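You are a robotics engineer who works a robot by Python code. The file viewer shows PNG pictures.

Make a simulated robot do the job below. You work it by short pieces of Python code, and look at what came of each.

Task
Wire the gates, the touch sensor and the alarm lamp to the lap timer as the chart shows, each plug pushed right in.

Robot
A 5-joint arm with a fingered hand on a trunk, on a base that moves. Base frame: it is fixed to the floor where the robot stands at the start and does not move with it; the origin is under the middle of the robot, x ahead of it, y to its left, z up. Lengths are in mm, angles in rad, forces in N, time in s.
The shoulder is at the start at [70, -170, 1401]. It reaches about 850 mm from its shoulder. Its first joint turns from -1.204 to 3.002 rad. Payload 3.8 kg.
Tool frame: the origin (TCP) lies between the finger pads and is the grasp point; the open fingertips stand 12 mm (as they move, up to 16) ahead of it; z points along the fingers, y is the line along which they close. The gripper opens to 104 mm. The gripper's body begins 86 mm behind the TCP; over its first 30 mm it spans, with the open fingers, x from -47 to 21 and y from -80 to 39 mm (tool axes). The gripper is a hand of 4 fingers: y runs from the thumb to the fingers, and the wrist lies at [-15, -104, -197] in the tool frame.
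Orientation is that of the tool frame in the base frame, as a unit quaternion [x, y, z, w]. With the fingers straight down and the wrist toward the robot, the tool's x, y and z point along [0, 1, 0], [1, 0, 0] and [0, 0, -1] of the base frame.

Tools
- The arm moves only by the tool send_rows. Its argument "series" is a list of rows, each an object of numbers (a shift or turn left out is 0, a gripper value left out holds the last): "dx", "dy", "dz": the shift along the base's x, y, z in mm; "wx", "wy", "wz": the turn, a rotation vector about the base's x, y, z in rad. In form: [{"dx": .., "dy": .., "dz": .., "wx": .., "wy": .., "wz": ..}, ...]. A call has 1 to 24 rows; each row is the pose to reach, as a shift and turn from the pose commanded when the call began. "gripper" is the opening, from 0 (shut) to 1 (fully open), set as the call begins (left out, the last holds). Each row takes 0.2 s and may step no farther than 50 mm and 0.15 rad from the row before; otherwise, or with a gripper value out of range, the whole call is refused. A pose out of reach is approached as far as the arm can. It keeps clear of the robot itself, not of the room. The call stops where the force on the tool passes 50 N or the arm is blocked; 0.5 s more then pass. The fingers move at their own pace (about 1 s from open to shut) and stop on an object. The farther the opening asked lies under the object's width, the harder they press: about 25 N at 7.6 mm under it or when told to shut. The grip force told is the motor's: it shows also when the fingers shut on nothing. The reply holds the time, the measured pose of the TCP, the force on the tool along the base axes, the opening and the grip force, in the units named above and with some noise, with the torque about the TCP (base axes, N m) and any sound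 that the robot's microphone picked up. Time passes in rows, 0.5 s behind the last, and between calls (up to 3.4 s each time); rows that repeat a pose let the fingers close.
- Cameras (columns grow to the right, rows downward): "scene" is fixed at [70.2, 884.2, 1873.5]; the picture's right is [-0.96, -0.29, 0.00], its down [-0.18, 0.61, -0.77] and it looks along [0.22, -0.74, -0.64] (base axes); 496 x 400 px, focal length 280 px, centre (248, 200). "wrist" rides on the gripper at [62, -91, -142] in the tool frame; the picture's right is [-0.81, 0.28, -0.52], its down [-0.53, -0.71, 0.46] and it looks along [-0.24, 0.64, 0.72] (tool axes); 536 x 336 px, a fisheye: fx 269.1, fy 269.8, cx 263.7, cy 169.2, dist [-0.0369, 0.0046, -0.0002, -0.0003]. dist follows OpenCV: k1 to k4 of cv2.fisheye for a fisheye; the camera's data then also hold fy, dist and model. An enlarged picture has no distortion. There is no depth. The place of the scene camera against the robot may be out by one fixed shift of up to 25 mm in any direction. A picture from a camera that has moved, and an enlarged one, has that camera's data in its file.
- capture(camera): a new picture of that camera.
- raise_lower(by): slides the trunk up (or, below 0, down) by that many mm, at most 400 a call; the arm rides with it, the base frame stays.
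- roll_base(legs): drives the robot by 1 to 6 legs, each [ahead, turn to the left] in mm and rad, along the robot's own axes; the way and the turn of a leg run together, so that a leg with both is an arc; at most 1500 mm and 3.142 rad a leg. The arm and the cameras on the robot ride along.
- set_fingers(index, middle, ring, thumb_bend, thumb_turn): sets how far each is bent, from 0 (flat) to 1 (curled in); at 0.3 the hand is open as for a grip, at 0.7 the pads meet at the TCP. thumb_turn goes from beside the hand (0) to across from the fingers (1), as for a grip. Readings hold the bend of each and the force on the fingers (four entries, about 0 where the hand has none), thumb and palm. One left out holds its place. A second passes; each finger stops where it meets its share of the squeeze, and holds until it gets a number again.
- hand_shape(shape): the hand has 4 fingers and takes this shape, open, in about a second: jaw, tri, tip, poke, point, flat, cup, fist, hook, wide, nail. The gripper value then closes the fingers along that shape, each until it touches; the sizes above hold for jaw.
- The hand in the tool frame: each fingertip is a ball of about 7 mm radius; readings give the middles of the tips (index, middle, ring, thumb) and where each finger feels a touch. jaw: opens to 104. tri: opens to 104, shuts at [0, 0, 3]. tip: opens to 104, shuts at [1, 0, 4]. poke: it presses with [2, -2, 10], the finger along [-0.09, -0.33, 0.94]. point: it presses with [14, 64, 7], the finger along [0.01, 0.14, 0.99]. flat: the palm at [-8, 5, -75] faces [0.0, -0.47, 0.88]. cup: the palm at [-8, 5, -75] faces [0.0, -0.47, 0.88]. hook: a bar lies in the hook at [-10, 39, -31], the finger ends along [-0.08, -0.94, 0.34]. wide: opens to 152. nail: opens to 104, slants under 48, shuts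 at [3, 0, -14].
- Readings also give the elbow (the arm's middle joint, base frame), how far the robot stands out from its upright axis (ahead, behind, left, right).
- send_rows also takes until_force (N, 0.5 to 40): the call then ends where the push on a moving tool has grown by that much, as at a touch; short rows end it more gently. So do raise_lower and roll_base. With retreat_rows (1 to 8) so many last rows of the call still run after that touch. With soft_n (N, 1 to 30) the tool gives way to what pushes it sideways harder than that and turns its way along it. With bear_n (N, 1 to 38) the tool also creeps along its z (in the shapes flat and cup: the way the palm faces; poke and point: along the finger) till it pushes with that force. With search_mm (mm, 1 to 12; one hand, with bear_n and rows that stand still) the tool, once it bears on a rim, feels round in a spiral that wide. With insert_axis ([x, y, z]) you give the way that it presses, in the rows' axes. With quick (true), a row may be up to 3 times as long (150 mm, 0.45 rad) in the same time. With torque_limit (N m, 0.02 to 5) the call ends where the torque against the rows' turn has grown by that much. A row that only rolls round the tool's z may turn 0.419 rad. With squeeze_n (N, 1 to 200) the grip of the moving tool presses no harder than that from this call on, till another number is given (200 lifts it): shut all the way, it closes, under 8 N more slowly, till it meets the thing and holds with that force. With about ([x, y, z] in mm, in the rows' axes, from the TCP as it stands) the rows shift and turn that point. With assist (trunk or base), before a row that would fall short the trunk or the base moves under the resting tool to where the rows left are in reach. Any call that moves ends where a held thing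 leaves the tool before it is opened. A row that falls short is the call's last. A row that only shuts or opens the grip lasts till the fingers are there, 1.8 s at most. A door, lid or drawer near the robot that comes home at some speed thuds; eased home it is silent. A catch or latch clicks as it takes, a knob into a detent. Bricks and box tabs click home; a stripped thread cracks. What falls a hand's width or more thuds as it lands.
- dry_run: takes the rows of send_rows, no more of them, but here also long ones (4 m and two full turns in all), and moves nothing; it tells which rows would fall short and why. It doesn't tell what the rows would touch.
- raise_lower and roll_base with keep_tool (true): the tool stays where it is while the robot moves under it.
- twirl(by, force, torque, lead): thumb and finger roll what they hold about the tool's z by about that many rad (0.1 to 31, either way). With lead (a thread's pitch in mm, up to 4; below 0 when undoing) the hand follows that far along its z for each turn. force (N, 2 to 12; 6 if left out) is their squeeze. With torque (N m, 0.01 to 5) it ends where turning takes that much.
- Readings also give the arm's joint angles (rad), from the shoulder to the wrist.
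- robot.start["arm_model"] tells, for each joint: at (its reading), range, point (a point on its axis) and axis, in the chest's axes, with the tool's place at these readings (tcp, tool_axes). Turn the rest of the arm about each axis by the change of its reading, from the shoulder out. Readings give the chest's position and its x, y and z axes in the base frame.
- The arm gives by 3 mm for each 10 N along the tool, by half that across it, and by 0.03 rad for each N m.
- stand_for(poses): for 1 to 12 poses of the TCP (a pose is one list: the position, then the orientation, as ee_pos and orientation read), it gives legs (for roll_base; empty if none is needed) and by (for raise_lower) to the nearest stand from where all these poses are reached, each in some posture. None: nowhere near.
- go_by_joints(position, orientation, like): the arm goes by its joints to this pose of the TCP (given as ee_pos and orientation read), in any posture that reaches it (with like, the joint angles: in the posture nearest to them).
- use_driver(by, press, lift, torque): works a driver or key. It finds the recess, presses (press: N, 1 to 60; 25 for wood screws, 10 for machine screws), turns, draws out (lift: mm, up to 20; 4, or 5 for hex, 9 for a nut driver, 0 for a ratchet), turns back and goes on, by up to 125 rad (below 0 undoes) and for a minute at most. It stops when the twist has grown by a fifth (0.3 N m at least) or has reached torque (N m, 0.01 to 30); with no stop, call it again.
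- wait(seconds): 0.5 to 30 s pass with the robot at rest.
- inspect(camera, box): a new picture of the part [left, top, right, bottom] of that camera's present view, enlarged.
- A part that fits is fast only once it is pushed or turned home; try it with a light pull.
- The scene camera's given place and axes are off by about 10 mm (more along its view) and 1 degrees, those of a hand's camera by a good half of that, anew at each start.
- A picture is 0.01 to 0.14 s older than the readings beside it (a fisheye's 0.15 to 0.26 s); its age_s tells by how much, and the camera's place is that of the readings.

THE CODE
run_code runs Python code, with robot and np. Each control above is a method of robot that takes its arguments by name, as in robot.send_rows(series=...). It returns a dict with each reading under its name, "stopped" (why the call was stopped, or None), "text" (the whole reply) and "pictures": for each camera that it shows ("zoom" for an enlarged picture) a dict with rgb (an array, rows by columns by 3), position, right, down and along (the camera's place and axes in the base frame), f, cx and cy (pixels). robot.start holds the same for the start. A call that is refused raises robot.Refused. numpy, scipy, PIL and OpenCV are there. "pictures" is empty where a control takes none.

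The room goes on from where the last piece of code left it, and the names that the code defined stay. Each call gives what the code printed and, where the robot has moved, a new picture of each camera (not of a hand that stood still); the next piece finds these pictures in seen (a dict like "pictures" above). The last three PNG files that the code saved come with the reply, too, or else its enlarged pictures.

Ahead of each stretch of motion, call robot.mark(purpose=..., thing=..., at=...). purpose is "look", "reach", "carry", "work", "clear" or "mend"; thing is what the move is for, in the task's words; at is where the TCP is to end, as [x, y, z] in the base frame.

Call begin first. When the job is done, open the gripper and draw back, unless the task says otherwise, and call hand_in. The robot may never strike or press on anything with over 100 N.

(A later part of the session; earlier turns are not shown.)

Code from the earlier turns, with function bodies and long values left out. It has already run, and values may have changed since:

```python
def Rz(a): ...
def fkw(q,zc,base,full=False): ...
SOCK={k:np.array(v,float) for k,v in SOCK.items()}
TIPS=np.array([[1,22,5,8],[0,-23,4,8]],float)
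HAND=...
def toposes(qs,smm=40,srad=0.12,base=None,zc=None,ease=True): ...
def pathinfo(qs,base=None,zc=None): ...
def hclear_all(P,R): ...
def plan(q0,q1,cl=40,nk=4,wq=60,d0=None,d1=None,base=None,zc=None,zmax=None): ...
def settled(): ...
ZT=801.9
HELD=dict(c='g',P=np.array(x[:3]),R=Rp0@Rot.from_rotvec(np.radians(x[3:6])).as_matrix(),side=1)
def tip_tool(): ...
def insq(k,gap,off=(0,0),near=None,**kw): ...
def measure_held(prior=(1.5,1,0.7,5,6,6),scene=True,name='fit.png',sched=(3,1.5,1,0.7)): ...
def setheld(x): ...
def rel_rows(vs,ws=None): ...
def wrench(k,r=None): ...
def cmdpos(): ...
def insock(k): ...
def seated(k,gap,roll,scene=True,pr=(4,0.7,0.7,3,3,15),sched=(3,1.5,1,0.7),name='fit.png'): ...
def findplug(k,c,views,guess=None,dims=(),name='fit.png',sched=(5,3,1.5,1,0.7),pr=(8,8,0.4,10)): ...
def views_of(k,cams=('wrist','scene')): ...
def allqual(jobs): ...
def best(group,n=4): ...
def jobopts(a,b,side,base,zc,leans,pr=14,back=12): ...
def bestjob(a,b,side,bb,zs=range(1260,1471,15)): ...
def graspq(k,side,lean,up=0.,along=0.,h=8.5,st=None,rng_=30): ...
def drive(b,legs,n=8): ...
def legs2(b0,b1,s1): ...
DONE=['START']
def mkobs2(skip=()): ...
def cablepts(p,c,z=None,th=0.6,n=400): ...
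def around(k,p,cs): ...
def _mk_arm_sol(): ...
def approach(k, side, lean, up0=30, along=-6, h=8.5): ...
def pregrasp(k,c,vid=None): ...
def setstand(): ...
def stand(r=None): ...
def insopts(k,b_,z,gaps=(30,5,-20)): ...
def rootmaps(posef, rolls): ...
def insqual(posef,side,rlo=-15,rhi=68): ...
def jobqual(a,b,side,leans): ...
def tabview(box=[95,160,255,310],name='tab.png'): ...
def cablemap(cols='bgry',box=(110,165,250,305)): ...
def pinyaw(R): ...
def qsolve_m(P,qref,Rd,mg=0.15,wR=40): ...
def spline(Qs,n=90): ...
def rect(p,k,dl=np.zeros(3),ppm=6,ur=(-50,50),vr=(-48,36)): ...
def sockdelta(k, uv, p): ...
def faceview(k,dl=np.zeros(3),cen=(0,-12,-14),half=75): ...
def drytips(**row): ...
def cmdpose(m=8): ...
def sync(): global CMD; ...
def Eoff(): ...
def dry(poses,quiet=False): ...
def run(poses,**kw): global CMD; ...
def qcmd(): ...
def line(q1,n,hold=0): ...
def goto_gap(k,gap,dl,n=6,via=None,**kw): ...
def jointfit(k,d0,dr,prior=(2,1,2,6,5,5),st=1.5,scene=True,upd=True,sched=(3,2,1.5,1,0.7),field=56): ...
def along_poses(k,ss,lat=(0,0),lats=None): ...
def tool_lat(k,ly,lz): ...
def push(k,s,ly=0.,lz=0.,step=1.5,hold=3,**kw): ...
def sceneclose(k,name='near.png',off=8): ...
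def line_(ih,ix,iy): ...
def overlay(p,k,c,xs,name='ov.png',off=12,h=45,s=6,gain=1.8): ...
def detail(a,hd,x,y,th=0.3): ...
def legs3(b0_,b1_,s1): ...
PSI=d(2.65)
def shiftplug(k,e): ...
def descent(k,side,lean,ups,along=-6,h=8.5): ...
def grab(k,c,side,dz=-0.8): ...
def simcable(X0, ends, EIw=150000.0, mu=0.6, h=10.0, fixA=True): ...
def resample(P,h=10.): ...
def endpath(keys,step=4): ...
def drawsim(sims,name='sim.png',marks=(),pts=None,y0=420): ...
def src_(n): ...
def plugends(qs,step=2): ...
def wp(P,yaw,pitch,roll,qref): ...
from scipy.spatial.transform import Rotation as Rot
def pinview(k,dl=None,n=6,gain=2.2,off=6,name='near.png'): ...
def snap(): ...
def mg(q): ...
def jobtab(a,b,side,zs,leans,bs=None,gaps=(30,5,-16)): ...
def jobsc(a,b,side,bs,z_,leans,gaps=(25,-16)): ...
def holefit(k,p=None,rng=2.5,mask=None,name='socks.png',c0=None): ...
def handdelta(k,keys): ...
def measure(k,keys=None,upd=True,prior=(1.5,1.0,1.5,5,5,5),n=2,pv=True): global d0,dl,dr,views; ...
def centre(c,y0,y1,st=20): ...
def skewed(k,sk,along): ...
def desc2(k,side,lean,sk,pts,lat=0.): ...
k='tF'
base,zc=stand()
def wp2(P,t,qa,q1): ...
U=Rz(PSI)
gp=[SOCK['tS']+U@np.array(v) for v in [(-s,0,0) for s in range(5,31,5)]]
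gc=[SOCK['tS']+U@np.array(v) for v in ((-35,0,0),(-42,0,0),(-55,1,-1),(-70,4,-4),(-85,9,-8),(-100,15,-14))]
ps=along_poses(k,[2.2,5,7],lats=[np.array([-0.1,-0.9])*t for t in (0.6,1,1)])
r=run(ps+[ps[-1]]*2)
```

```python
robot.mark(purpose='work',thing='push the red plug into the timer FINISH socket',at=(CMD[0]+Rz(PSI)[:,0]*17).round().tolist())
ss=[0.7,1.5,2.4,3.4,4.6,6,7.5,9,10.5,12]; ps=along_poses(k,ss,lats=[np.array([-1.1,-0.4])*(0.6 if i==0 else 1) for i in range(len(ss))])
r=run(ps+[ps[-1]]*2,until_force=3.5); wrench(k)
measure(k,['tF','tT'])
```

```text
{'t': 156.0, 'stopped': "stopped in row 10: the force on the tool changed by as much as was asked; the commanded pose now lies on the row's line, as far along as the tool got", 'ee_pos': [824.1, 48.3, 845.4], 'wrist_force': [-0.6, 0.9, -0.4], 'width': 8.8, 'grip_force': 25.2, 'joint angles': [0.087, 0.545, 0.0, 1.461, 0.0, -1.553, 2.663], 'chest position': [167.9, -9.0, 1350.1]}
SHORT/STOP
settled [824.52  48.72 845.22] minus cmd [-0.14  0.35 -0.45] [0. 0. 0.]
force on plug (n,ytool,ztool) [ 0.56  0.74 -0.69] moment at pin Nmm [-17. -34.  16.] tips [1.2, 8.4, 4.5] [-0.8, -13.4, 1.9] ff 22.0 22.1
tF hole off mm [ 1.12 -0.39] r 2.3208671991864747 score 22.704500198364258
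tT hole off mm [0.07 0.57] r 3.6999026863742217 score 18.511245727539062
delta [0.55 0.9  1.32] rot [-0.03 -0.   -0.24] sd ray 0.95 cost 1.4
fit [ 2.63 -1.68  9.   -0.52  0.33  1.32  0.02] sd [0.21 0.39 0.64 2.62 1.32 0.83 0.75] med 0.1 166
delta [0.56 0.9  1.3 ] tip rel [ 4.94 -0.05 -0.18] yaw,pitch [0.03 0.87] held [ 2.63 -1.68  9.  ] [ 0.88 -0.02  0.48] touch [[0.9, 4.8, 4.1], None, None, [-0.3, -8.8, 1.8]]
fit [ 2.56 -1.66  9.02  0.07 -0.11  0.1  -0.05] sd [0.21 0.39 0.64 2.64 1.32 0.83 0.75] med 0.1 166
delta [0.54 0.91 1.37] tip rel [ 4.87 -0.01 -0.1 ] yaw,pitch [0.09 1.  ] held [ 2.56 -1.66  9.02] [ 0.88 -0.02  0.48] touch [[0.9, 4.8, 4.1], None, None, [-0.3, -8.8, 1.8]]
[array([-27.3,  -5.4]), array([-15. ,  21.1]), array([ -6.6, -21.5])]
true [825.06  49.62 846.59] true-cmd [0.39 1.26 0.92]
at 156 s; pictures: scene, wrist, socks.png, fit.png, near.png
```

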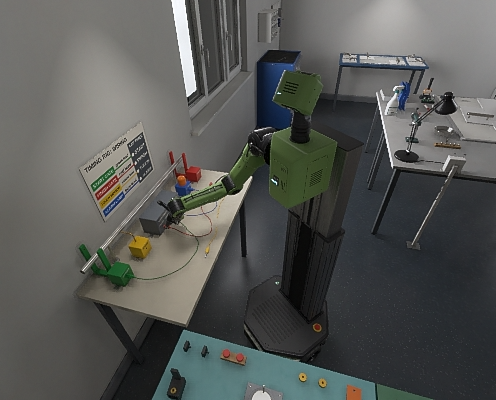

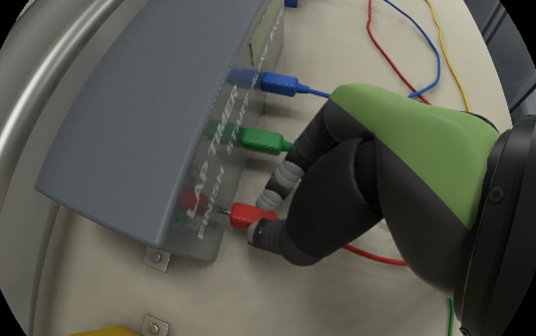

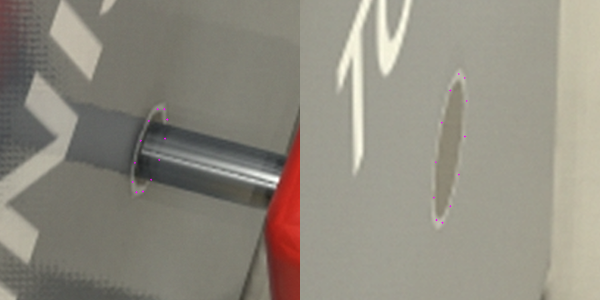

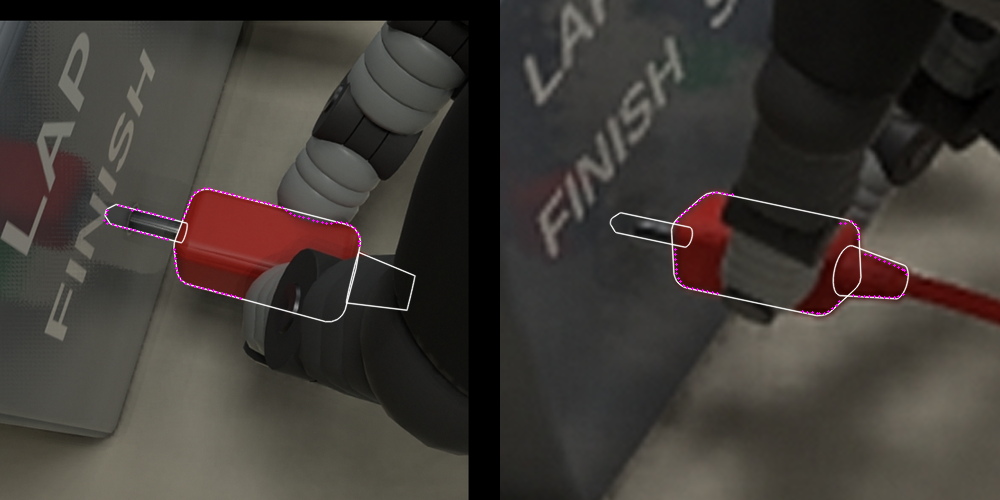

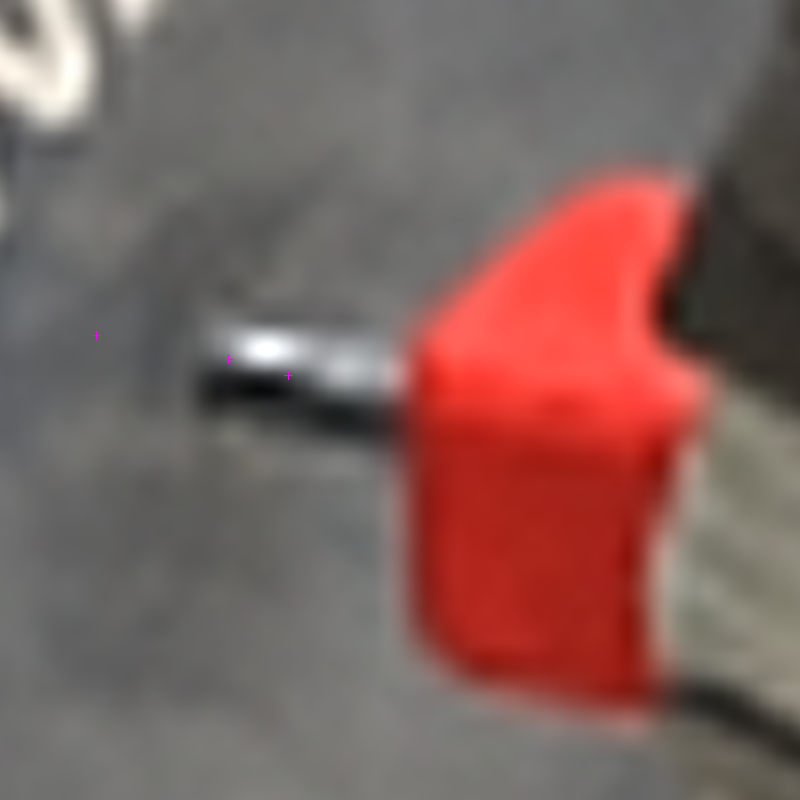

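```python
r=push(k,7.5,ly=-1.1,lz=0.6,step=1.5,hold=3)
measure(k,['tF','tT'],pv=False,n=1)
```

```text
{'t': 157.7, 'stopped': None, 'ee_pos': [829.1, 50.1, 845.5], 'wrist_force': [-5.4, -1.9, 0.6], 'width': 8.9, 'grip_force': 24.6, 'joint angles': [0.106, 0.543, 0.0, 1.435, 0.0, -1.552, 2.653], 'chest position': [166.6, -9.8, 1349.4]}
settled [830.43  49.3  845.41] minus cmd [-1.66 -0.66 -0.07] [-0.17  0.29 -0.17]
force on plug (n,ytool,ztool) [ 5.48 -1.36  1.11] moment at pin Nmm [-6. 36. 21.] tips [1.2, 8.4, 4.5] [-0.8, -13.4, 1.9] ff 23.0 21.8
mean force: [-5.68, -1.17, 0.41]
tF hole off mm [-0.84 -1.59] r 2.330658054430631 score 21.92809295654297
tT hole off mm [-2.06 -0.63] r 3.758868595683213 score 16.648202896118164
delta [-1.59  1.4   0.79] rot [-0.04 -0.   -0.3 ] sd ray 0.96 cost 2.4
fit [ 2.38 -1.51  8.54 -0.4  -0.36 -1.   -0.18] sd [0.22 0.4  0.66 2.63 1.44 0.93 0.75] med 0.12 160
delta [-1.63  1.42  0.96] tip rel [ 8.24  0.01 -0.22] yaw,pitch [-1.13  0.77] held [ 2.38 -1.51  8.54] [ 0.88 -0.    0.47] touch [[0.3, 5.1, 4.1], None, None, [-1.7, -9.0, 2.4]]
true [828.8   50.72 846.37] true-cmd [-3.29  0.76  0.9 ]
at 158 s; pictures: scene, wrist, socks.png, fit.png, near.png
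```

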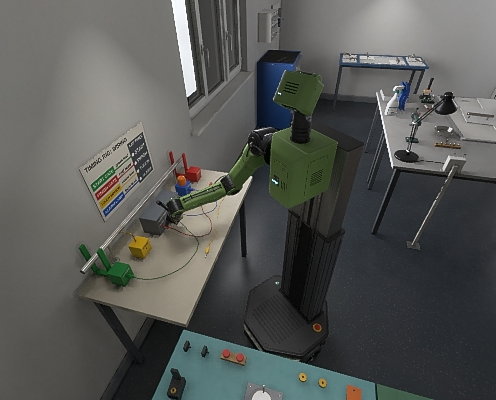

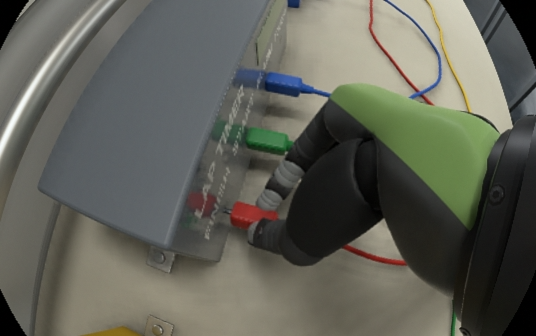

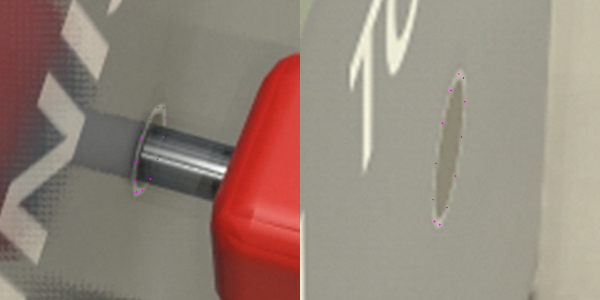

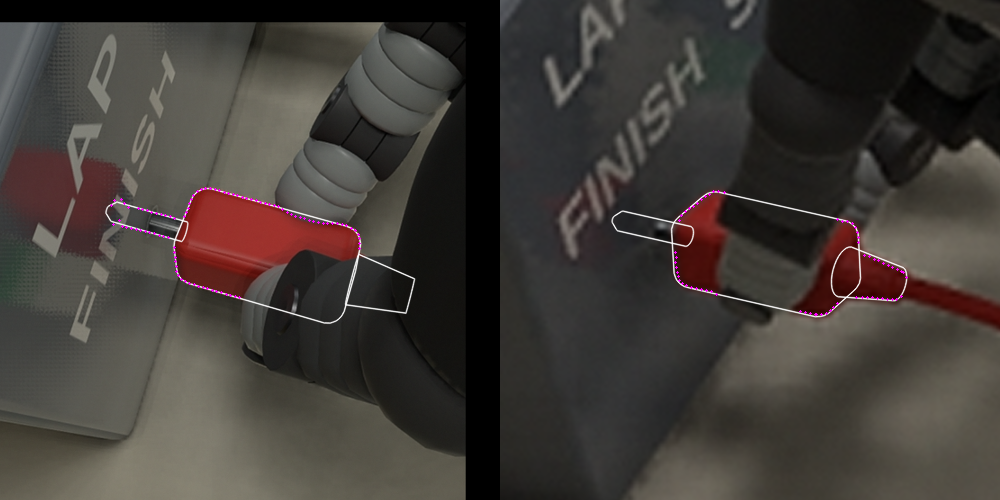

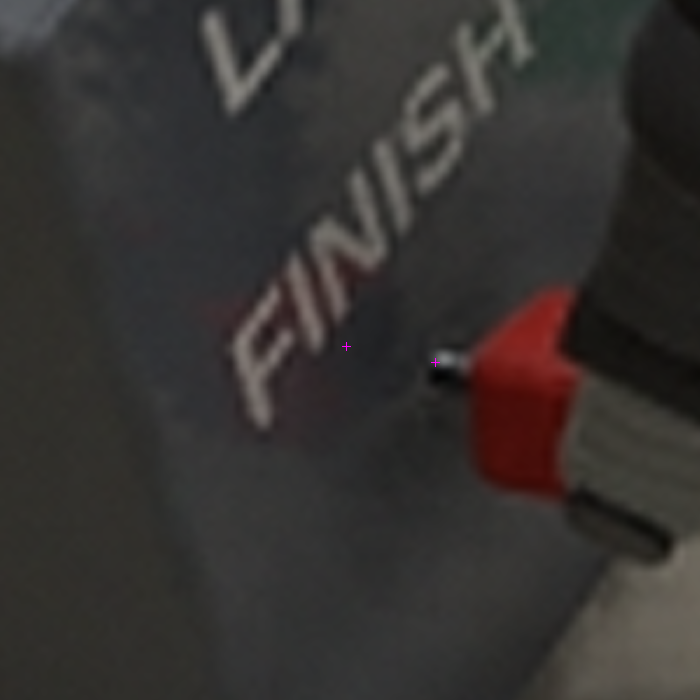

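```python
r=push(k,8.8,ly=-0.7,lz=0.1,step=1.4,hold=3)
measure(k,['tT'],pv=False,n=1)
```

```text
{'t': 159.8, 'stopped': None, 'ee_pos': [834.7, 49.4, 846.0], 'wrist_force': [-10.7, -3.4, 1.2], 'width': 8.9, 'grip_force': 25.5, 'joint angles': [0.129, 0.545, 0.0, 1.401, 0.0, -1.539, 2.641], 'chest position': [165.6, -9.9, 1349.8]}
settled [834.83  48.41 846.41] minus cmd [-6.03 -2.66  0.79] [-0.24  0.27 -0.3 ]
heard: snap
force on plug (n,ytool,ztool) [10.85 -2.36  2.08] moment at pin Nmm [-30.  31.  -5.] tips [1.2, 8.4, 4.5] [-0.8, -13.4, 1.9] ff 23.8 21.9
mean force: [-11.24, -2.69, 1.87]
tT hole off mm [ 0.48 -1.19] r 3.7174411758812274 score 14.652355194091797
delta [ 0.22  0.69 -0.72] rot [0.05 0.   0.02] sd ray 1.61 cost 0.3
fit [ 2.   -1.73  8.19  0.05  0.65 -1.19 -0.15] sd [0.32 0.48 0.79 2.88 1.78 1.34 1.02] med 0.33 131
delta [ 0.19  0.71 -0.58] tip rel [13.87 -2.29 -1.06] yaw,pitch [-2.24 -0.17] held [ 2.   -1.73  8.19] [0.88 0.02 0.48] touch [[0.9, 5.6, 4.0], None, None, [-0.8, -8.3, 2.4]]
true [835.01  49.12 845.83] true-cmd [-5.84 -1.94  0.21]
at 160 s; pictures: scene, wrist, socks.png, fit.png, near.png
```

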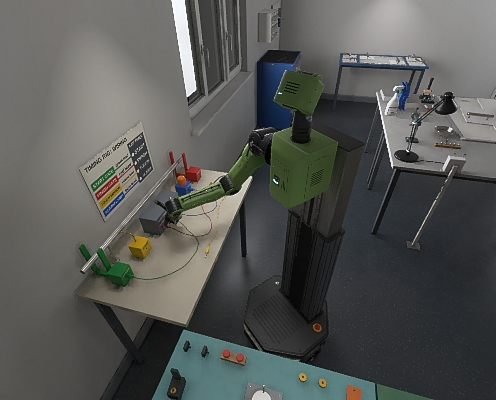

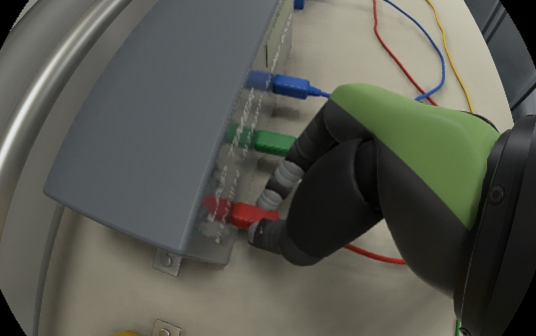

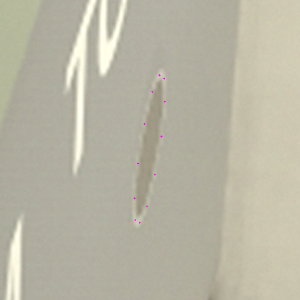

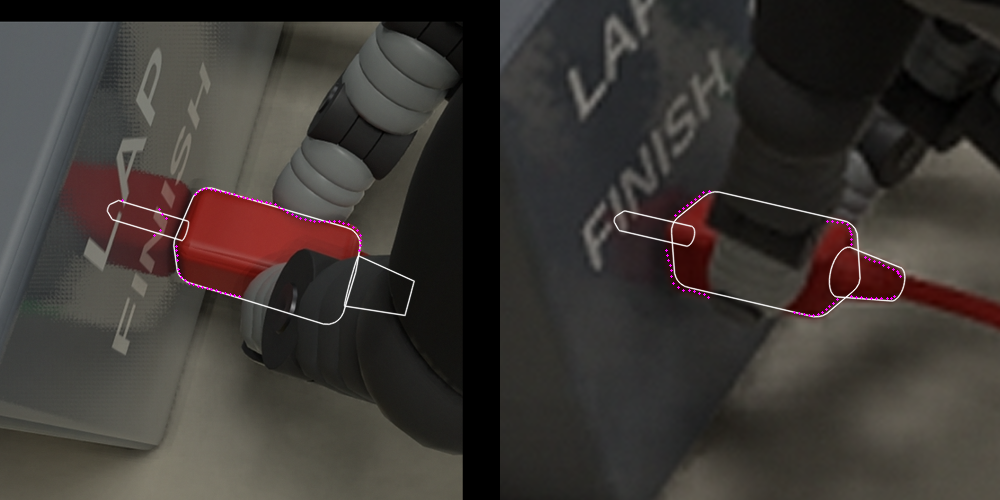

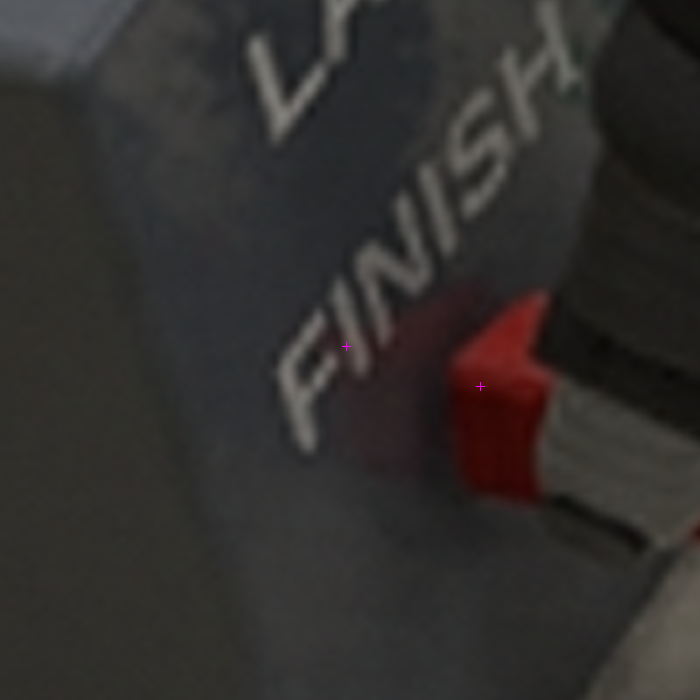

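```python
robot.mark(purpose='work',thing='light pull on the red plug in the timer FINISH socket',at=(CMD[0]-Rz(PSI)[:,0]*10).round().tolist())
r=push(k,-10,ly=1.0,lz=-0.6,step=2.6,hold=2)
measure(k,['tT'],pv=False,n=1)
tabview(); CM=cablemap()
```

```text
{'t': 161.3, 'stopped': None, 'ee_pos': [832.5, 48.8, 844.9], 'wrist_force': [3.9, -0.2, -1.1], 'width': 8.9, 'grip_force': 24.6, 'joint angles': [0.108, 0.546, 0.0, 1.433, 0.0, -1.545, 2.653], 'chest position': [167.9, -8.6, 1349.8]}
settled [833.97  50.06 845.37] minus cmd [ 3.05  0.59 -0.48] [ 0.08  0.04 -0.07]
force on plug (n,ytool,ztool) [-3.89 -0.72 -0.91] moment at pin Nmm [-16.  -9.  56.] tips [1.2, 8.4, 4.5] [0.1, -13.0, 1.9] ff 22.3 21.5
mean force: [3.98, -0.11, -0.54]
tT hole off mm [-1.3   0.58] r 3.733081244786245 score 15.180301666259766
delta [-0.97 -0.57  0.37] rot [-0.02 -0.   -0.07] sd ray 1.61 cost 0.4
fit [ 4.03 -1.95  9.    0.91  0.77 -1.46  0.07] sd [0.27 0.48 0.79 2.82 1.45 1.05 1.  ] med 0.24 137
delta [-0.95 -0.58  0.3 ] tip rel [14.04 -2.2  -1.29] yaw,pitch [-3.18 -1.1 ] held [ 4.03 -1.95  9.  ] [0.87 0.04 0.49] touch [[0.8, 4.9, 4.6], None, None, [0.5, -9.9, 1.8]]
true [833.01  49.47 845.68] true-cmd [ 2.09  0.01 -0.18]
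at 161 s; pictures: scene, wrist, near.png, tab.png, map.png
```

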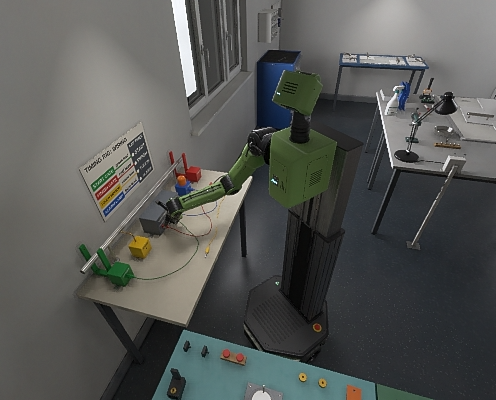

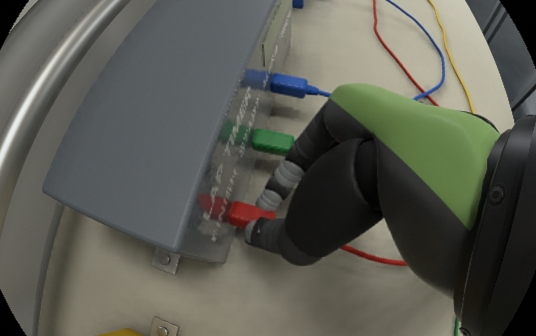

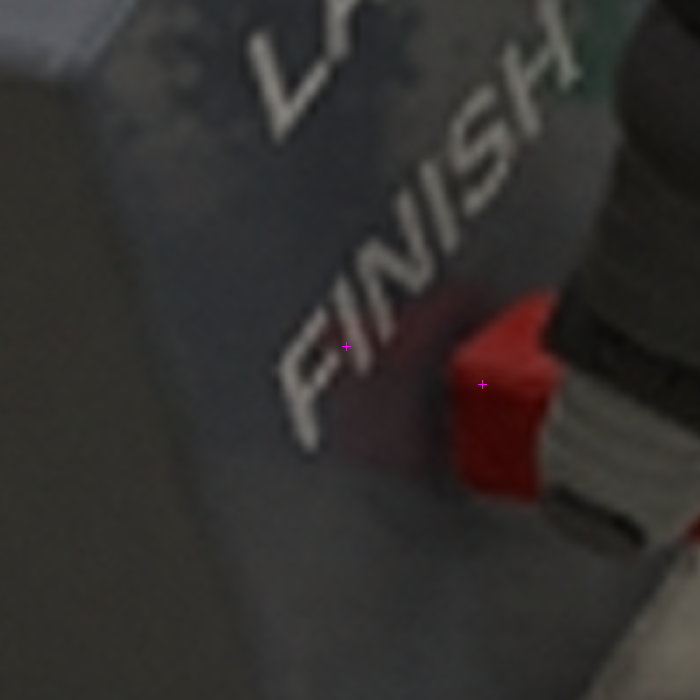

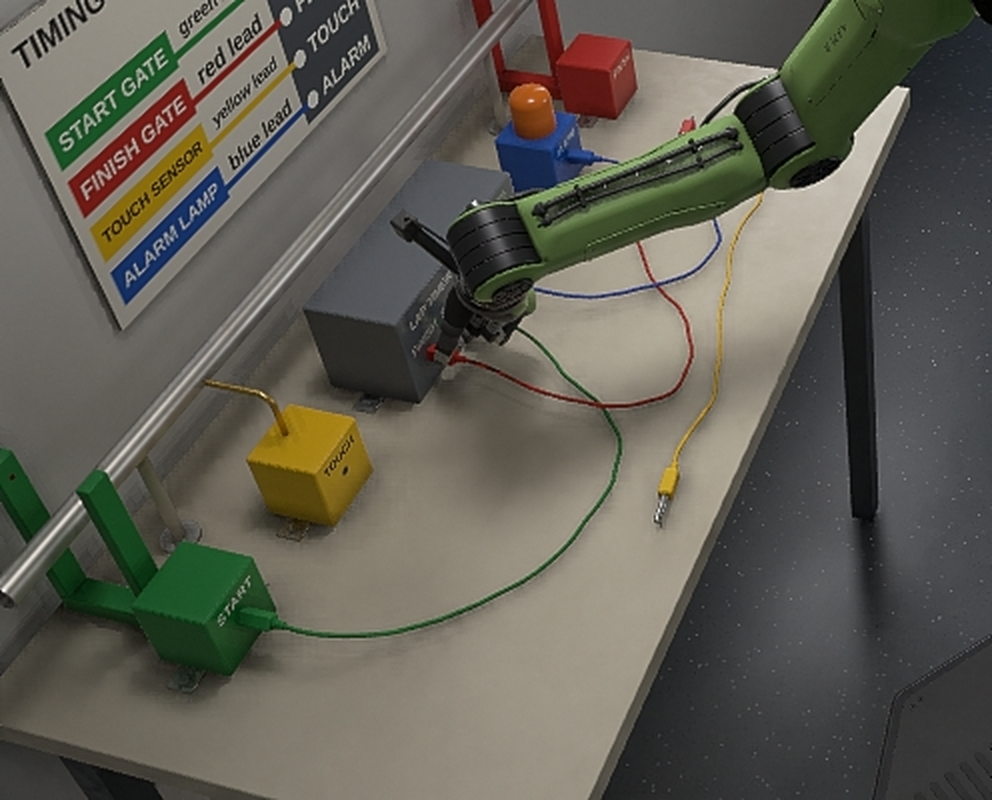

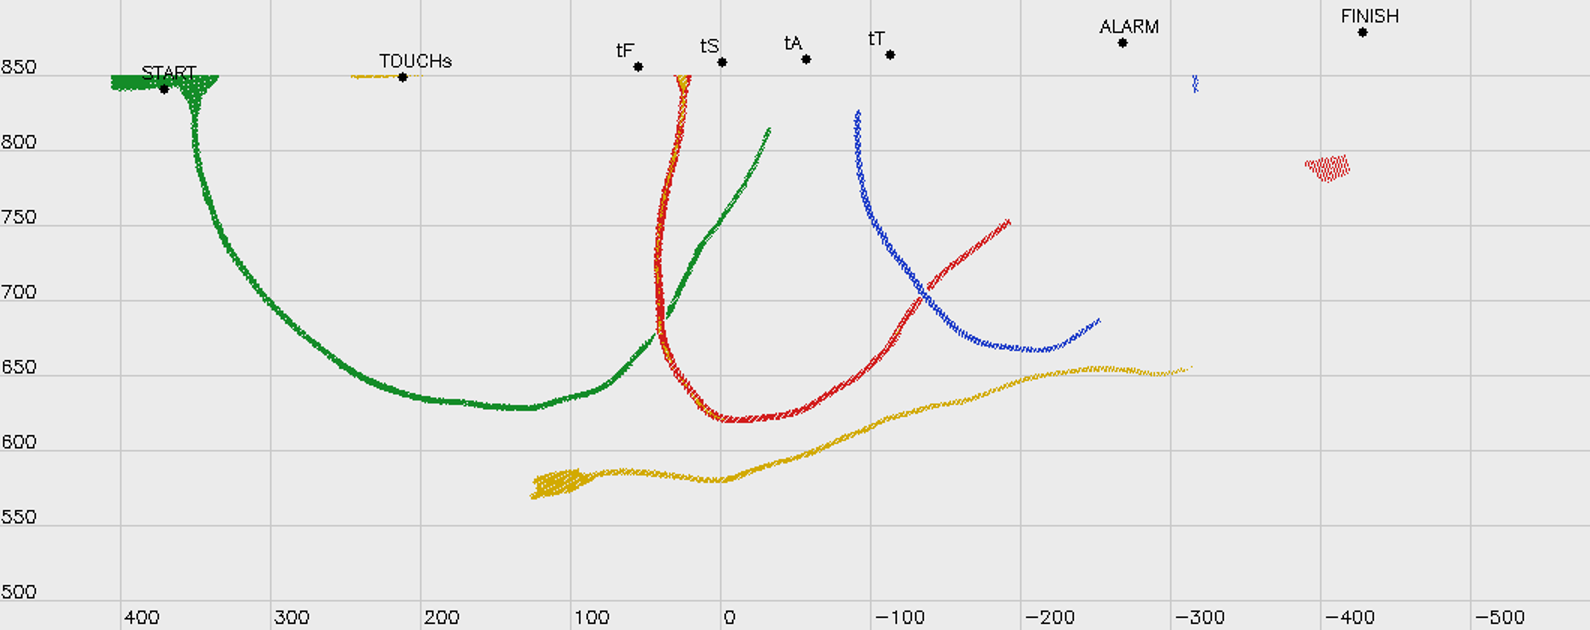

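```python
x,D=findplug('yL','y',views_of('yL',('scene',)),pr=(5,5,0.1,10),sched=(3,1.5,1,0.7),name='fit2.png')
LEAN=24; base,zc=stand()
print(jobsc('yL','TOUCHs',1,base,zc,(LEAN,),gaps=(40,-30)))
qg,ro=graspq('yL',1,LEAN,up=16,along=-5); print(qg,ro)
Pd=CMD[0]-CMD[1][:,2]*24+[0,1,0]; qa=qsolve_m(Pd,qcmd(),CMD[1]); Pa,Ra=fkw(qa,zc,base); print(Pa,np.degrees(Rot.from_matrix(Ra@CMD[1].T).as_rotvec()))
DONE.append('tF'); OB=mkobs2()
qs=plan(qa,qg,cl=45,d0=-CMD[1][:,2],d1=(-0.1,0.2,-0.97),zmax=910); pathinfo(qs)
q0=qcmd(); qs=[q0+(qa-q0)*t for t in np.linspace(0,1,8)[:-1]]+qs
ps=toposes(qs); print(len(ps)); dry(ps)
for P,R in ps[::2]: print(P.round(),R[:,2].round(2))
```

```text
fit [574.94 113.51 808.85 101.08] sd [0.23 0.51 0.1  0.95] med 0.07 100
(9.8, 24, 3, 35, 33, np.float64(0.35))
[-0.56  0.41  2.04 -0.82  1.22] 3.059421048385053
[819.38  43.27 865.58] [-1.06 -0.92 -0.24]
path [[819, 43, 866], [810, 42, 883], [789, 47, 905], [756, 59, 911], [714, 74, 900], [667, 88, 881], [622, 97, 863], [587, 103, 848], [576, 107, 832]]
clear [5, 13, 26, 38, 44, 47, 54, 70, 76, 63, 53, 45, 36, 29] margin [0.59 0.81 0.4  0.38 0.33] maxstep 0.017
17
17 rows: every row is in reach
[822.  44. 862.] [ 0.49  0.29 -0.82]
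[813.  42. 878.] [ 0.45  0.34 -0.83]
[799.  44. 897.] [ 0.38  0.37 -0.85]
[776.  51. 910.] [ 0.31  0.39 -0.87]
[743.  63. 909.] [ 0.21  0.4  -0.89]
[701.  78. 895.] [ 0.09  0.42 -0.9 ]
[646.  93. 872.] [-0.03  0.43 -0.9 ]
[588. 103. 849.] [-0.12  0.42 -0.9 ]
[576. 107. 830.] [-0.13  0.39 -0.91]
at 161 s; pictures: scene, wrist, fit2.png
```

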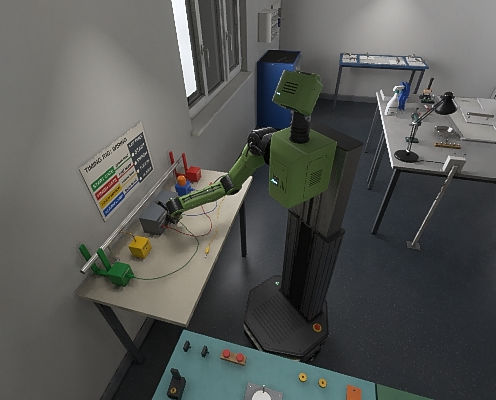

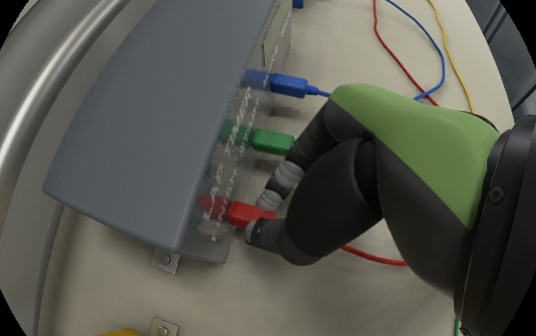

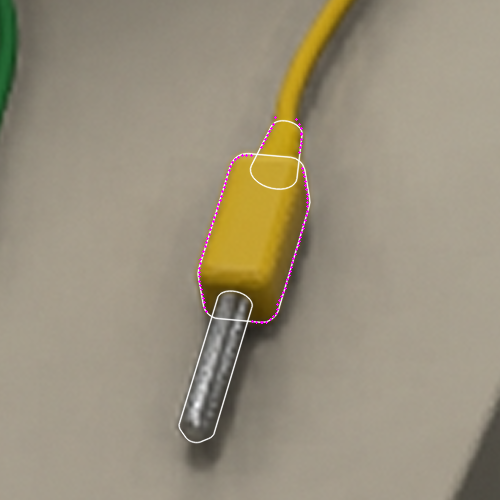

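```python
robot.mark(purpose='clear',thing='red plug in the timer FINISH socket',at=ps[2][0].round().tolist())
P1=along_poses('tF',[2.2])[0]
r=run([P1,P1]+ps[:3],gripper=0.2)
robot.mark(purpose='reach',thing='yellow lead plug',at=(ps[-1][0]-[0,0,18]).round().tolist())
r=run(ps[3:]+[ps[-1]]*2,gripper=0.26)
x=pregrasp('yL','y'); print(r['fingertips'])
tabview()
```

```text
{'t': 162.9, 'stopped': None, 'ee_pos': [813.7, 40.9, 876.9], 'wrist_force': [-0.9, 0.1, 1.0], 'width': 23.8, 'grip_force': 0.0, 'joint angles': [-0.023, 0.611, 0.0, 1.66, 0.0, -1.578, 2.525], 'chest position': [168.7, -8.7, 1348.9]}
settled [814.52  41.69 877.14] minus cmd [ 1.24 -0.35 -0.36] [-0.26  0.26 -0.06]
{'t': 167.0, 'stopped': None, 'ee_pos': [576.1, 106.3, 829.0], 'wrist_force': [0.6, 1.0, 0.8], 'width': 28.4, 'grip_force': 0.1, 'joint angles': [-0.562, 0.408, 0.0, 2.042, 0.0, -0.803, 1.227], 'chest position': [168.5, -9.0, 1348.9]}
settled [577.11 107.61 829.7 ] minus cmd [ 0.74  0.4  -0.14] [ 0.46 -0.01 -0.  ]
fit [577.8  110.26 808.78 100.75] sd [0.29 0.22 0.59 0.21] med 0.11 145
plug in tool [-6.38  2.27 19.99]
[[0.8, 19.8, 4.1], [-8.6, -4.0, -46.8], [-24.9, -7.8, -55.7], [0.0, -22.0, 2.5]]
at 167 s; pictures: scene, wrist, fit.png, tab.png
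```

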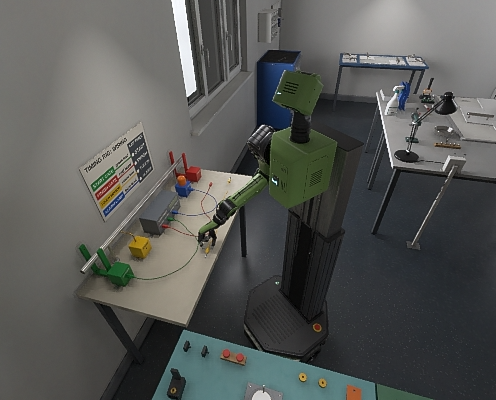

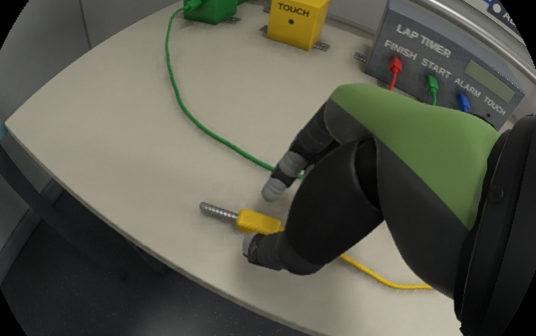

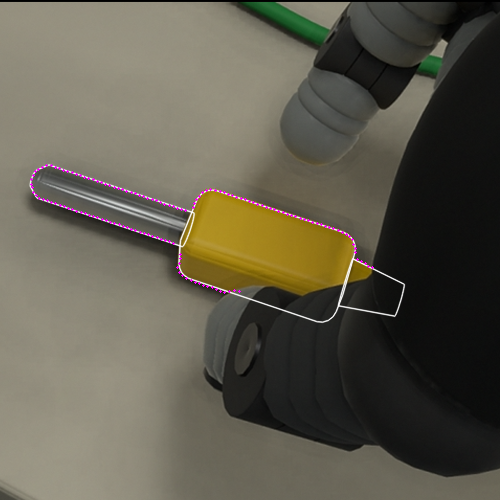

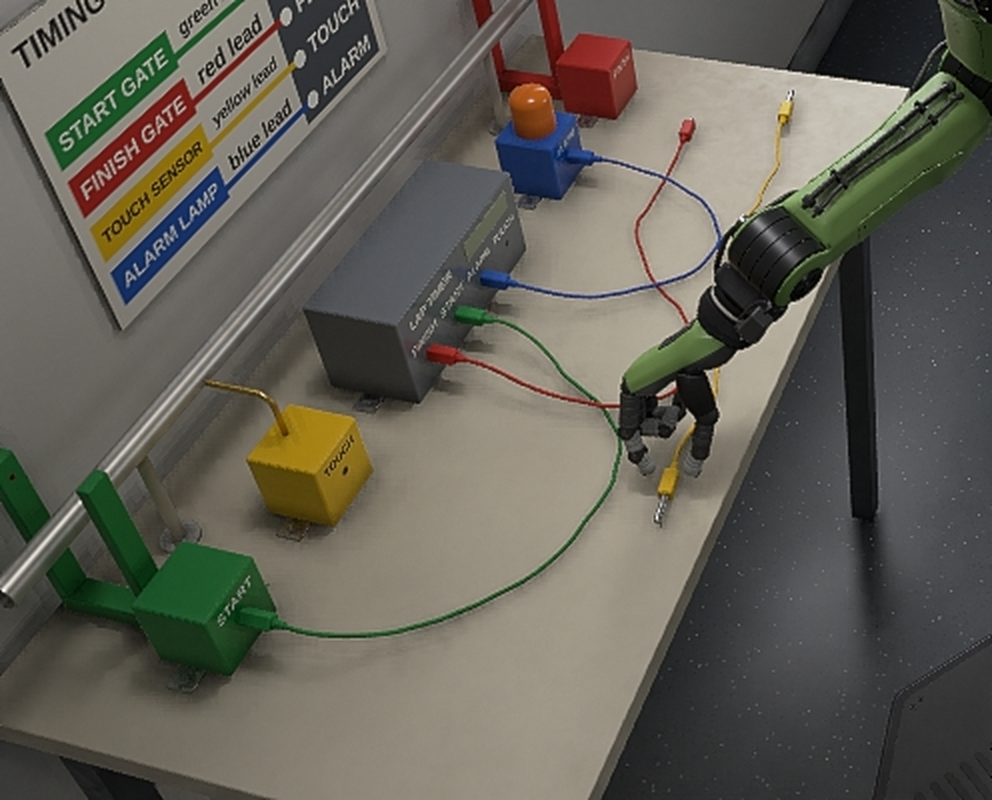

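```python
ps=descent('yL',1,LEAN,[11,6,3,1,-1,-2.5,-3.5],along=-5)
r=run(ps,until_force=1.8)
Pt,Rt=settled(); print('tip heights',[(Pt+Rt@np.array(t))[2]-ZT for t in (r['fingertips'][0],r['fingertips'][3])])
x=pregrasp('yL','y')
```

```text
{'t': 168.8, 'stopped': "stopped in row 6: the force on the tool changed by as much as was asked; the commanded pose now lies on the row's line, as far along as the tool got", 'ee_pos': [578.7, 103.9, 813.9], 'wrist_force': [-0.1, 0.2, 0.4], 'width': 28.4, 'grip_force': 0.0, 'joint angles': [-0.555, 0.396, 0.0, 1.981, 0.0, -0.749, 1.213], 'chest position': [168.5, -9.1, 1348.9]}
SHORT/STOP
settled [579.83 104.26 811.73] minus cmd [ 1.02  0.59 -3.  ] [0. 0. 0.]
tip heights [np.float64(5.39981111524537), np.float64(8.707610282691235)]
fit [576.96 110.25 808.51 100.56] sd [0.25 0.2  0.54 0.18] med 0.16 181
plug in tool [ 4.49 -1.49  5.68]
at 169 s; pictures: scene, wrist, fit.png
```

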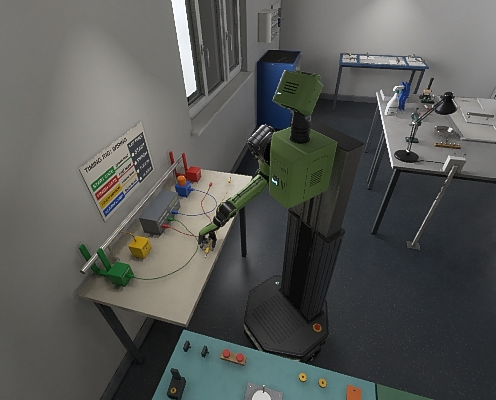

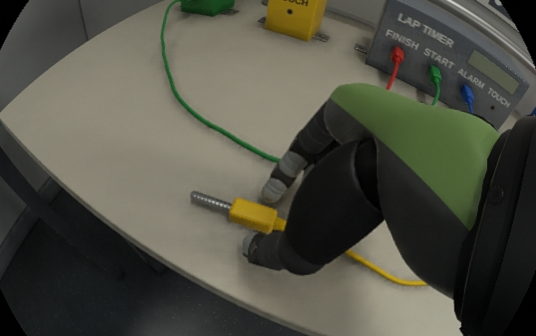

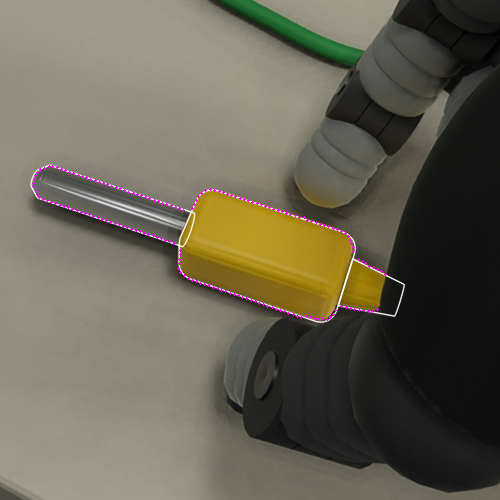

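```python
grab('yL','y',1,dz=-1.0)
x=measure_held(prior=(2.5,2,1.5,6,8,8),sched=(4,3,1.5,1,0.7)); setheld(x[0]); print(HELD)
k='TOUCHs'; base,zc=stand()
q1,ro=insq(k,11,off=(0,1),near=33); print(ro,q1,insq(k,-30,near=33))
qa=qcmd()
W=[qa,wp2([581,108,835],0.0,qa,q1),wp2([625,140,880],0.25,qa,q1),wp2([700,185,885],0.65,qa,q1),wp2([760,203,858],0.92,qa,q1),q1]
qs=spline(W); pathinfo(qs)
ps=toposes(qs,smm=35,srad=0.11); print(len(ps))
for P,R in ps:
    a=R@HELD['R'][:,0]; print(P.round(),np.degrees([np.arctan2(a[1],a[0]),np.arcsin(a[2])]).round(),(P+R@tip_tool()).round())
dry(ps)
Yc=np.vstack([[[685,-480,ZT+7],[680,-452,ZT+7],[672,-410,ZT+3],[655,-360,ZT+2]],centre('y',-300,70),[[580,88,ZT+6],[578,98,ZT+7]]]); Y0c=resample(Yc); print(len(Y0c))
q3,_=insq(k,-30,near=33); tail=[q1+(q3-q1)*t for t in np.linspace(0,1,12)]
sims=[simcable(Y0c,plugends(qs+tail,1),E_,m_,fixA=False) for E_,m_ in ((6e5,0.5),(1e6,0.35))]
drawsim(sims,marks=[(577,110)],pts=np.vstack([CM['g'],CM['r'],CM['b']]),y0=300)
```

```text
{'t': 170.9, 'stopped': None, 'ee_pos': [578.1, 102.6, 814.0], 'wrist_force': [0.0, 0.1, 1.0], 'width': 8.0, 'grip_force': 24.5, 'joint angles': [-0.555, 0.396, 0.0, 1.984, 0.0, -0.757, 1.22], 'chest position': [168.5, -9.0, 1348.9]}
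settled [578.91 104.46 813.87] minus cmd [0.11 0.8  0.14] [-0.12  0.23 -0.41]
[[0.9, 8.0, 3.6], [-8.2, -3.0, -56.0], [-25.6, -5.0, -63.5], [-0.1, -13.6, 2.5]] [[1.6, 4.7, 4.1], None, None, [0.9, -9.2, 2.3]] [22.9, 0.0, 0.1, 0.0, 23.1, 0.0]
fit [ 4.47 -2.88  8.07  1.93  0.48  2.72] sd [0.36 0.64 1.09 3.15 1.58 0.84] med 0.15 143
{'c': 'y', 'P': array([ 4.47, -2.88,  8.07]), 'R': array([[ 0.91, -0.05,  0.42],
       [-0.04, -1.  , -0.02],
       [ 0.42,  0.  , -0.91]]), 'side': 1}
34.43055338730952 [ 0.29  0.31  1.37 -1.53  2.67] (array([ 0.41,  0.34,  1.17, -1.46,  2.62]), 32.94166798620302)
clear [12, 39, 56, 67, 73, 76, 77, 75, 71, 64, 54, 44, 33, 26] margin [0.59 0.71 0.37 0.43 0.33] maxstep 0.02
19
[580. 107. 830.] [104.  -1.] [565. 157. 824.]
[589. 116. 856.] [99.  0.] [578. 168. 851.]
[599. 124. 866.] [94.  2.] [593. 176. 863.]
[609. 130. 873.] [88.  3.] [608. 183. 870.]
[620. 137. 878.] [82.  4.] [623. 189. 876.]
[630. 143. 882.] [76.  4.] [639. 195. 881.]
[640. 149. 885.] [71.  5.] [654. 200. 885.]
[651. 156. 887.] [65.  5.] [670. 205. 888.]
[662. 163. 888.] [59.  6.] [685. 210. 889.]
[673. 169. 889.] [53.  6.] [701. 214. 890.]
[684. 176. 888.] [47.  6.] [716. 218. 889.]
[695. 182. 886.] [41.  5.] [731. 221. 887.]
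[706. 188. 883.] [35.  5.] [746. 222. 884.]
[718. 193. 879.] [29.  4.] [761. 223. 879.]
[730. 197. 873.] [24.  3.] [776. 223. 873.]
[743. 201. 867.] [18.  2.] [792. 221. 866.]
[758. 203. 859.] [12.  1.] [808. 218. 857.]
[776. 203. 850.] [6. 0.] [827. 214. 848.]
[785. 203. 846.] [3. 0.] [837. 211. 843.]
19 rows: every row is in reach
83
at 171 s; pictures: scene, wrist, fit.png, sim.png
```

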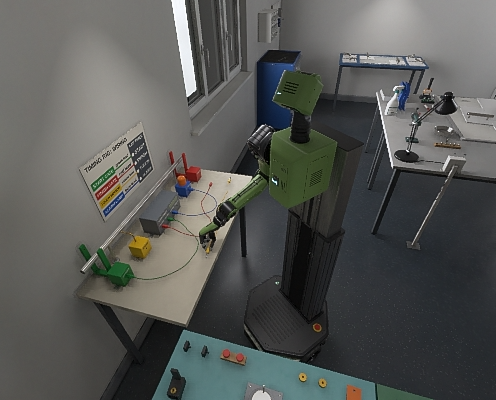

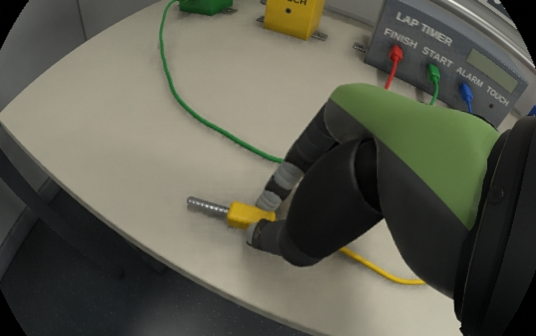

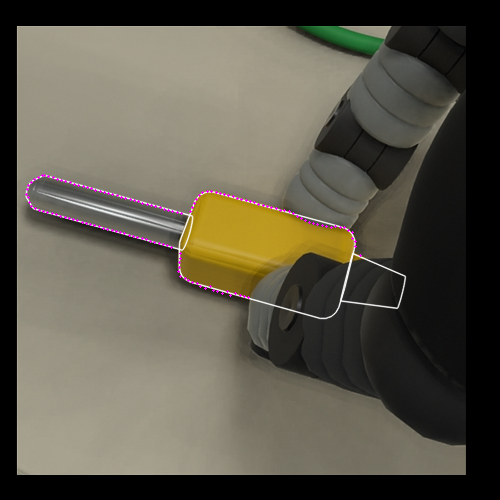

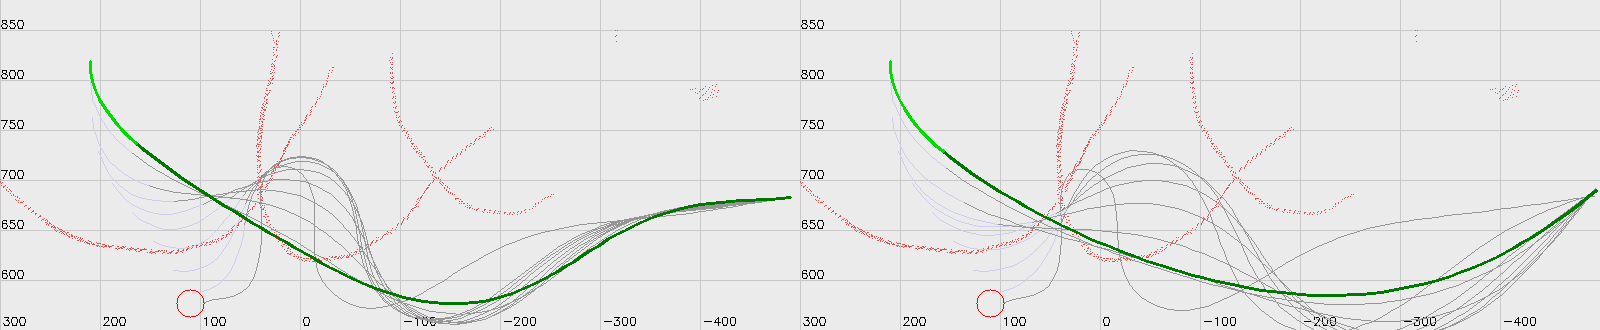

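```python
Yc=np.array([[685,-480,ZT+7],[680,-452,ZT+7],[672,-410,ZT+3],[656,-360,ZT+2],[652,-300,ZT+2],[654,-250,ZT+2],[647,-200,ZT+2],[631,-150,ZT+2],[616,-100,ZT+2],[597,-50,ZT+2],[581,0,ZT+2],[586,55,ZT+2],[582,86,ZT+6],[580,96,ZT+7]]); Y0c=resample(Yc); print(len(Y0c))
sims=[simcable(Y0c,plugends(qs+tail,1),E_,m_,fixA=False) for E_,m_ in ((6e5,0.5),(1e6,0.35))]
drawsim(sims,marks=[(577,110)],pts=np.vstack([CM['g'],CM['r'],CM['b']]),y0=300)
print([s[-1][:3].round() for s in sims])
```

```text
60
[array([[ 665., -335.,  803.],
       [ 665., -325.,  803.],
       [ 665., -315.,  804.]]), array([[ 661., -323.,  803.],
       [ 661., -313.,  803.],
       [ 661., -303.,  804.]])]
at 171 s; pictures: sim.png
```

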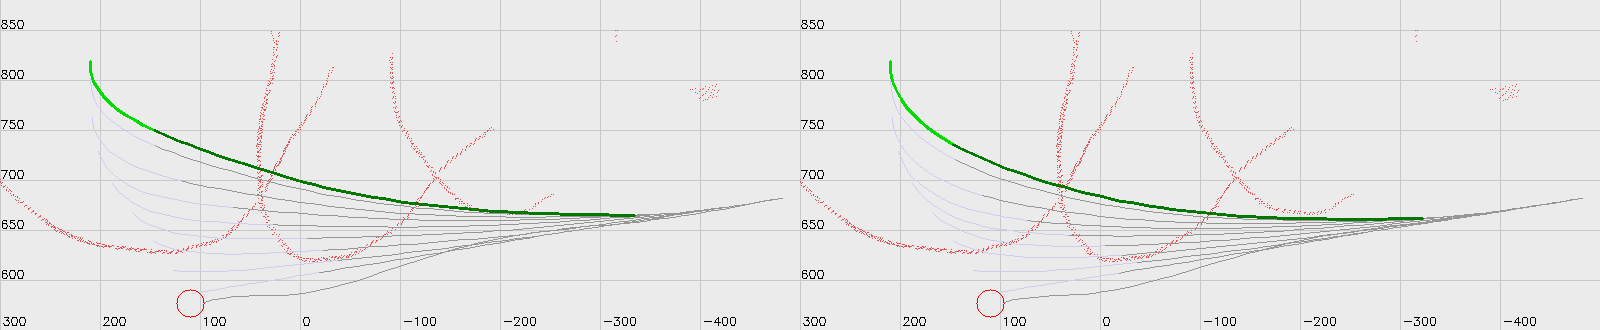

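```python
W=[qa,wp2([580,107,838],0.0,qa,q1),wp2([615,132,900],0.22,qa,q1),wp2([695,178,905],0.62,qa,q1),wp2([758,202,864],0.92,qa,q1),q1]
qs=spline(W); pathinfo(qs); ps=toposes(qs,smm=35,srad=0.11); print(len(ps))
robot.mark(purpose='carry',thing='yellow lead plug to the touch sensor socket',at=ps[-1][0].round().tolist())
r=run(ps+[ps[-1]]*2); print(r['fingertips'],r['touch'])
measure(k,[k])
tabview()
```

```text
clear [12, 41, 65, 83, 94, 100, 101, 98, 91, 80, 66, 51, 36, 26] margin [0.59 0.71 0.3  0.39 0.33] maxstep 0.021
19
{'t': 175.6, 'stopped': None, 'ee_pos': [781.9, 202.7, 845.6], 'wrist_force': [0.6, -1.3, -0.8], 'width': 7.5, 'grip_force': 24.9, 'joint angles': [0.298, 0.307, 0.0, 1.367, 0.0, -1.541, 2.674], 'chest position': [168.6, -8.9, 1348.9]}
settled [784.3  202.69 844.5 ] minus cmd [-0.79 -0.35 -1.14] [-0.29  0.77 -0.37]
[[0.9, 8.6, 3.9], [-8.1, -2.0, -59.4], [-24.8, -3.7, -64.8], [-0.1, -12.5, 2.0]] [[0.6, 5.1, 4.3], None, None, [0.5, -8.9, 2.2]]
TOUCHs hole off mm [ 0.45 -2.78] r 3.736414747691257 score 27.055002212524414
delta [-0.52  2.74  0.08] rot [ 0.  0. -0.] sd ray 2.0 cost 1.9
fit [ 4.6  -2.36  8.23  1.02  1.1  -0.44 -1.53] sd [0.2  0.4  0.69 2.66 0.82 0.5  0.92] med 0.18 217
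delta [-1.04  2.58  1.51] tip rel [-12.43   1.75  -0.48] yaw,pitch [-0.13 -1.9 ] held [ 4.6  -2.36  8.23] [ 0.9  -0.04  0.44] touch [[0.6, 5.1, 4.3], None, None, [0.5, -8.9, 2.2]]
fit [ 4.59 -2.16  8.53  0.43 -0.03  0.04 -1.81] sd [0.2  0.39 0.68 2.7  0.82 0.52 0.92] med 0.18 217
delta [-1.14  2.54  1.77] tip rel [-12.42   1.73  -0.52] yaw,pitch [-0.12 -1.85] held [ 4.59 -2.16  8.53] [ 0.9  -0.04  0.44] touch [[0.6, 5.1, 4.3], None, None, [0.5, -8.9, 2.2]]
[array([-29.2,  -6.5]), array([-17.7,  24.8]), array([ -8.3, -21.7])]
true [783.16 205.24 846.27] true-cmd [-1.93  2.2   0.63]
at 176 s; pictures: scene, wrist, fit.png, near.png, tab.png
```

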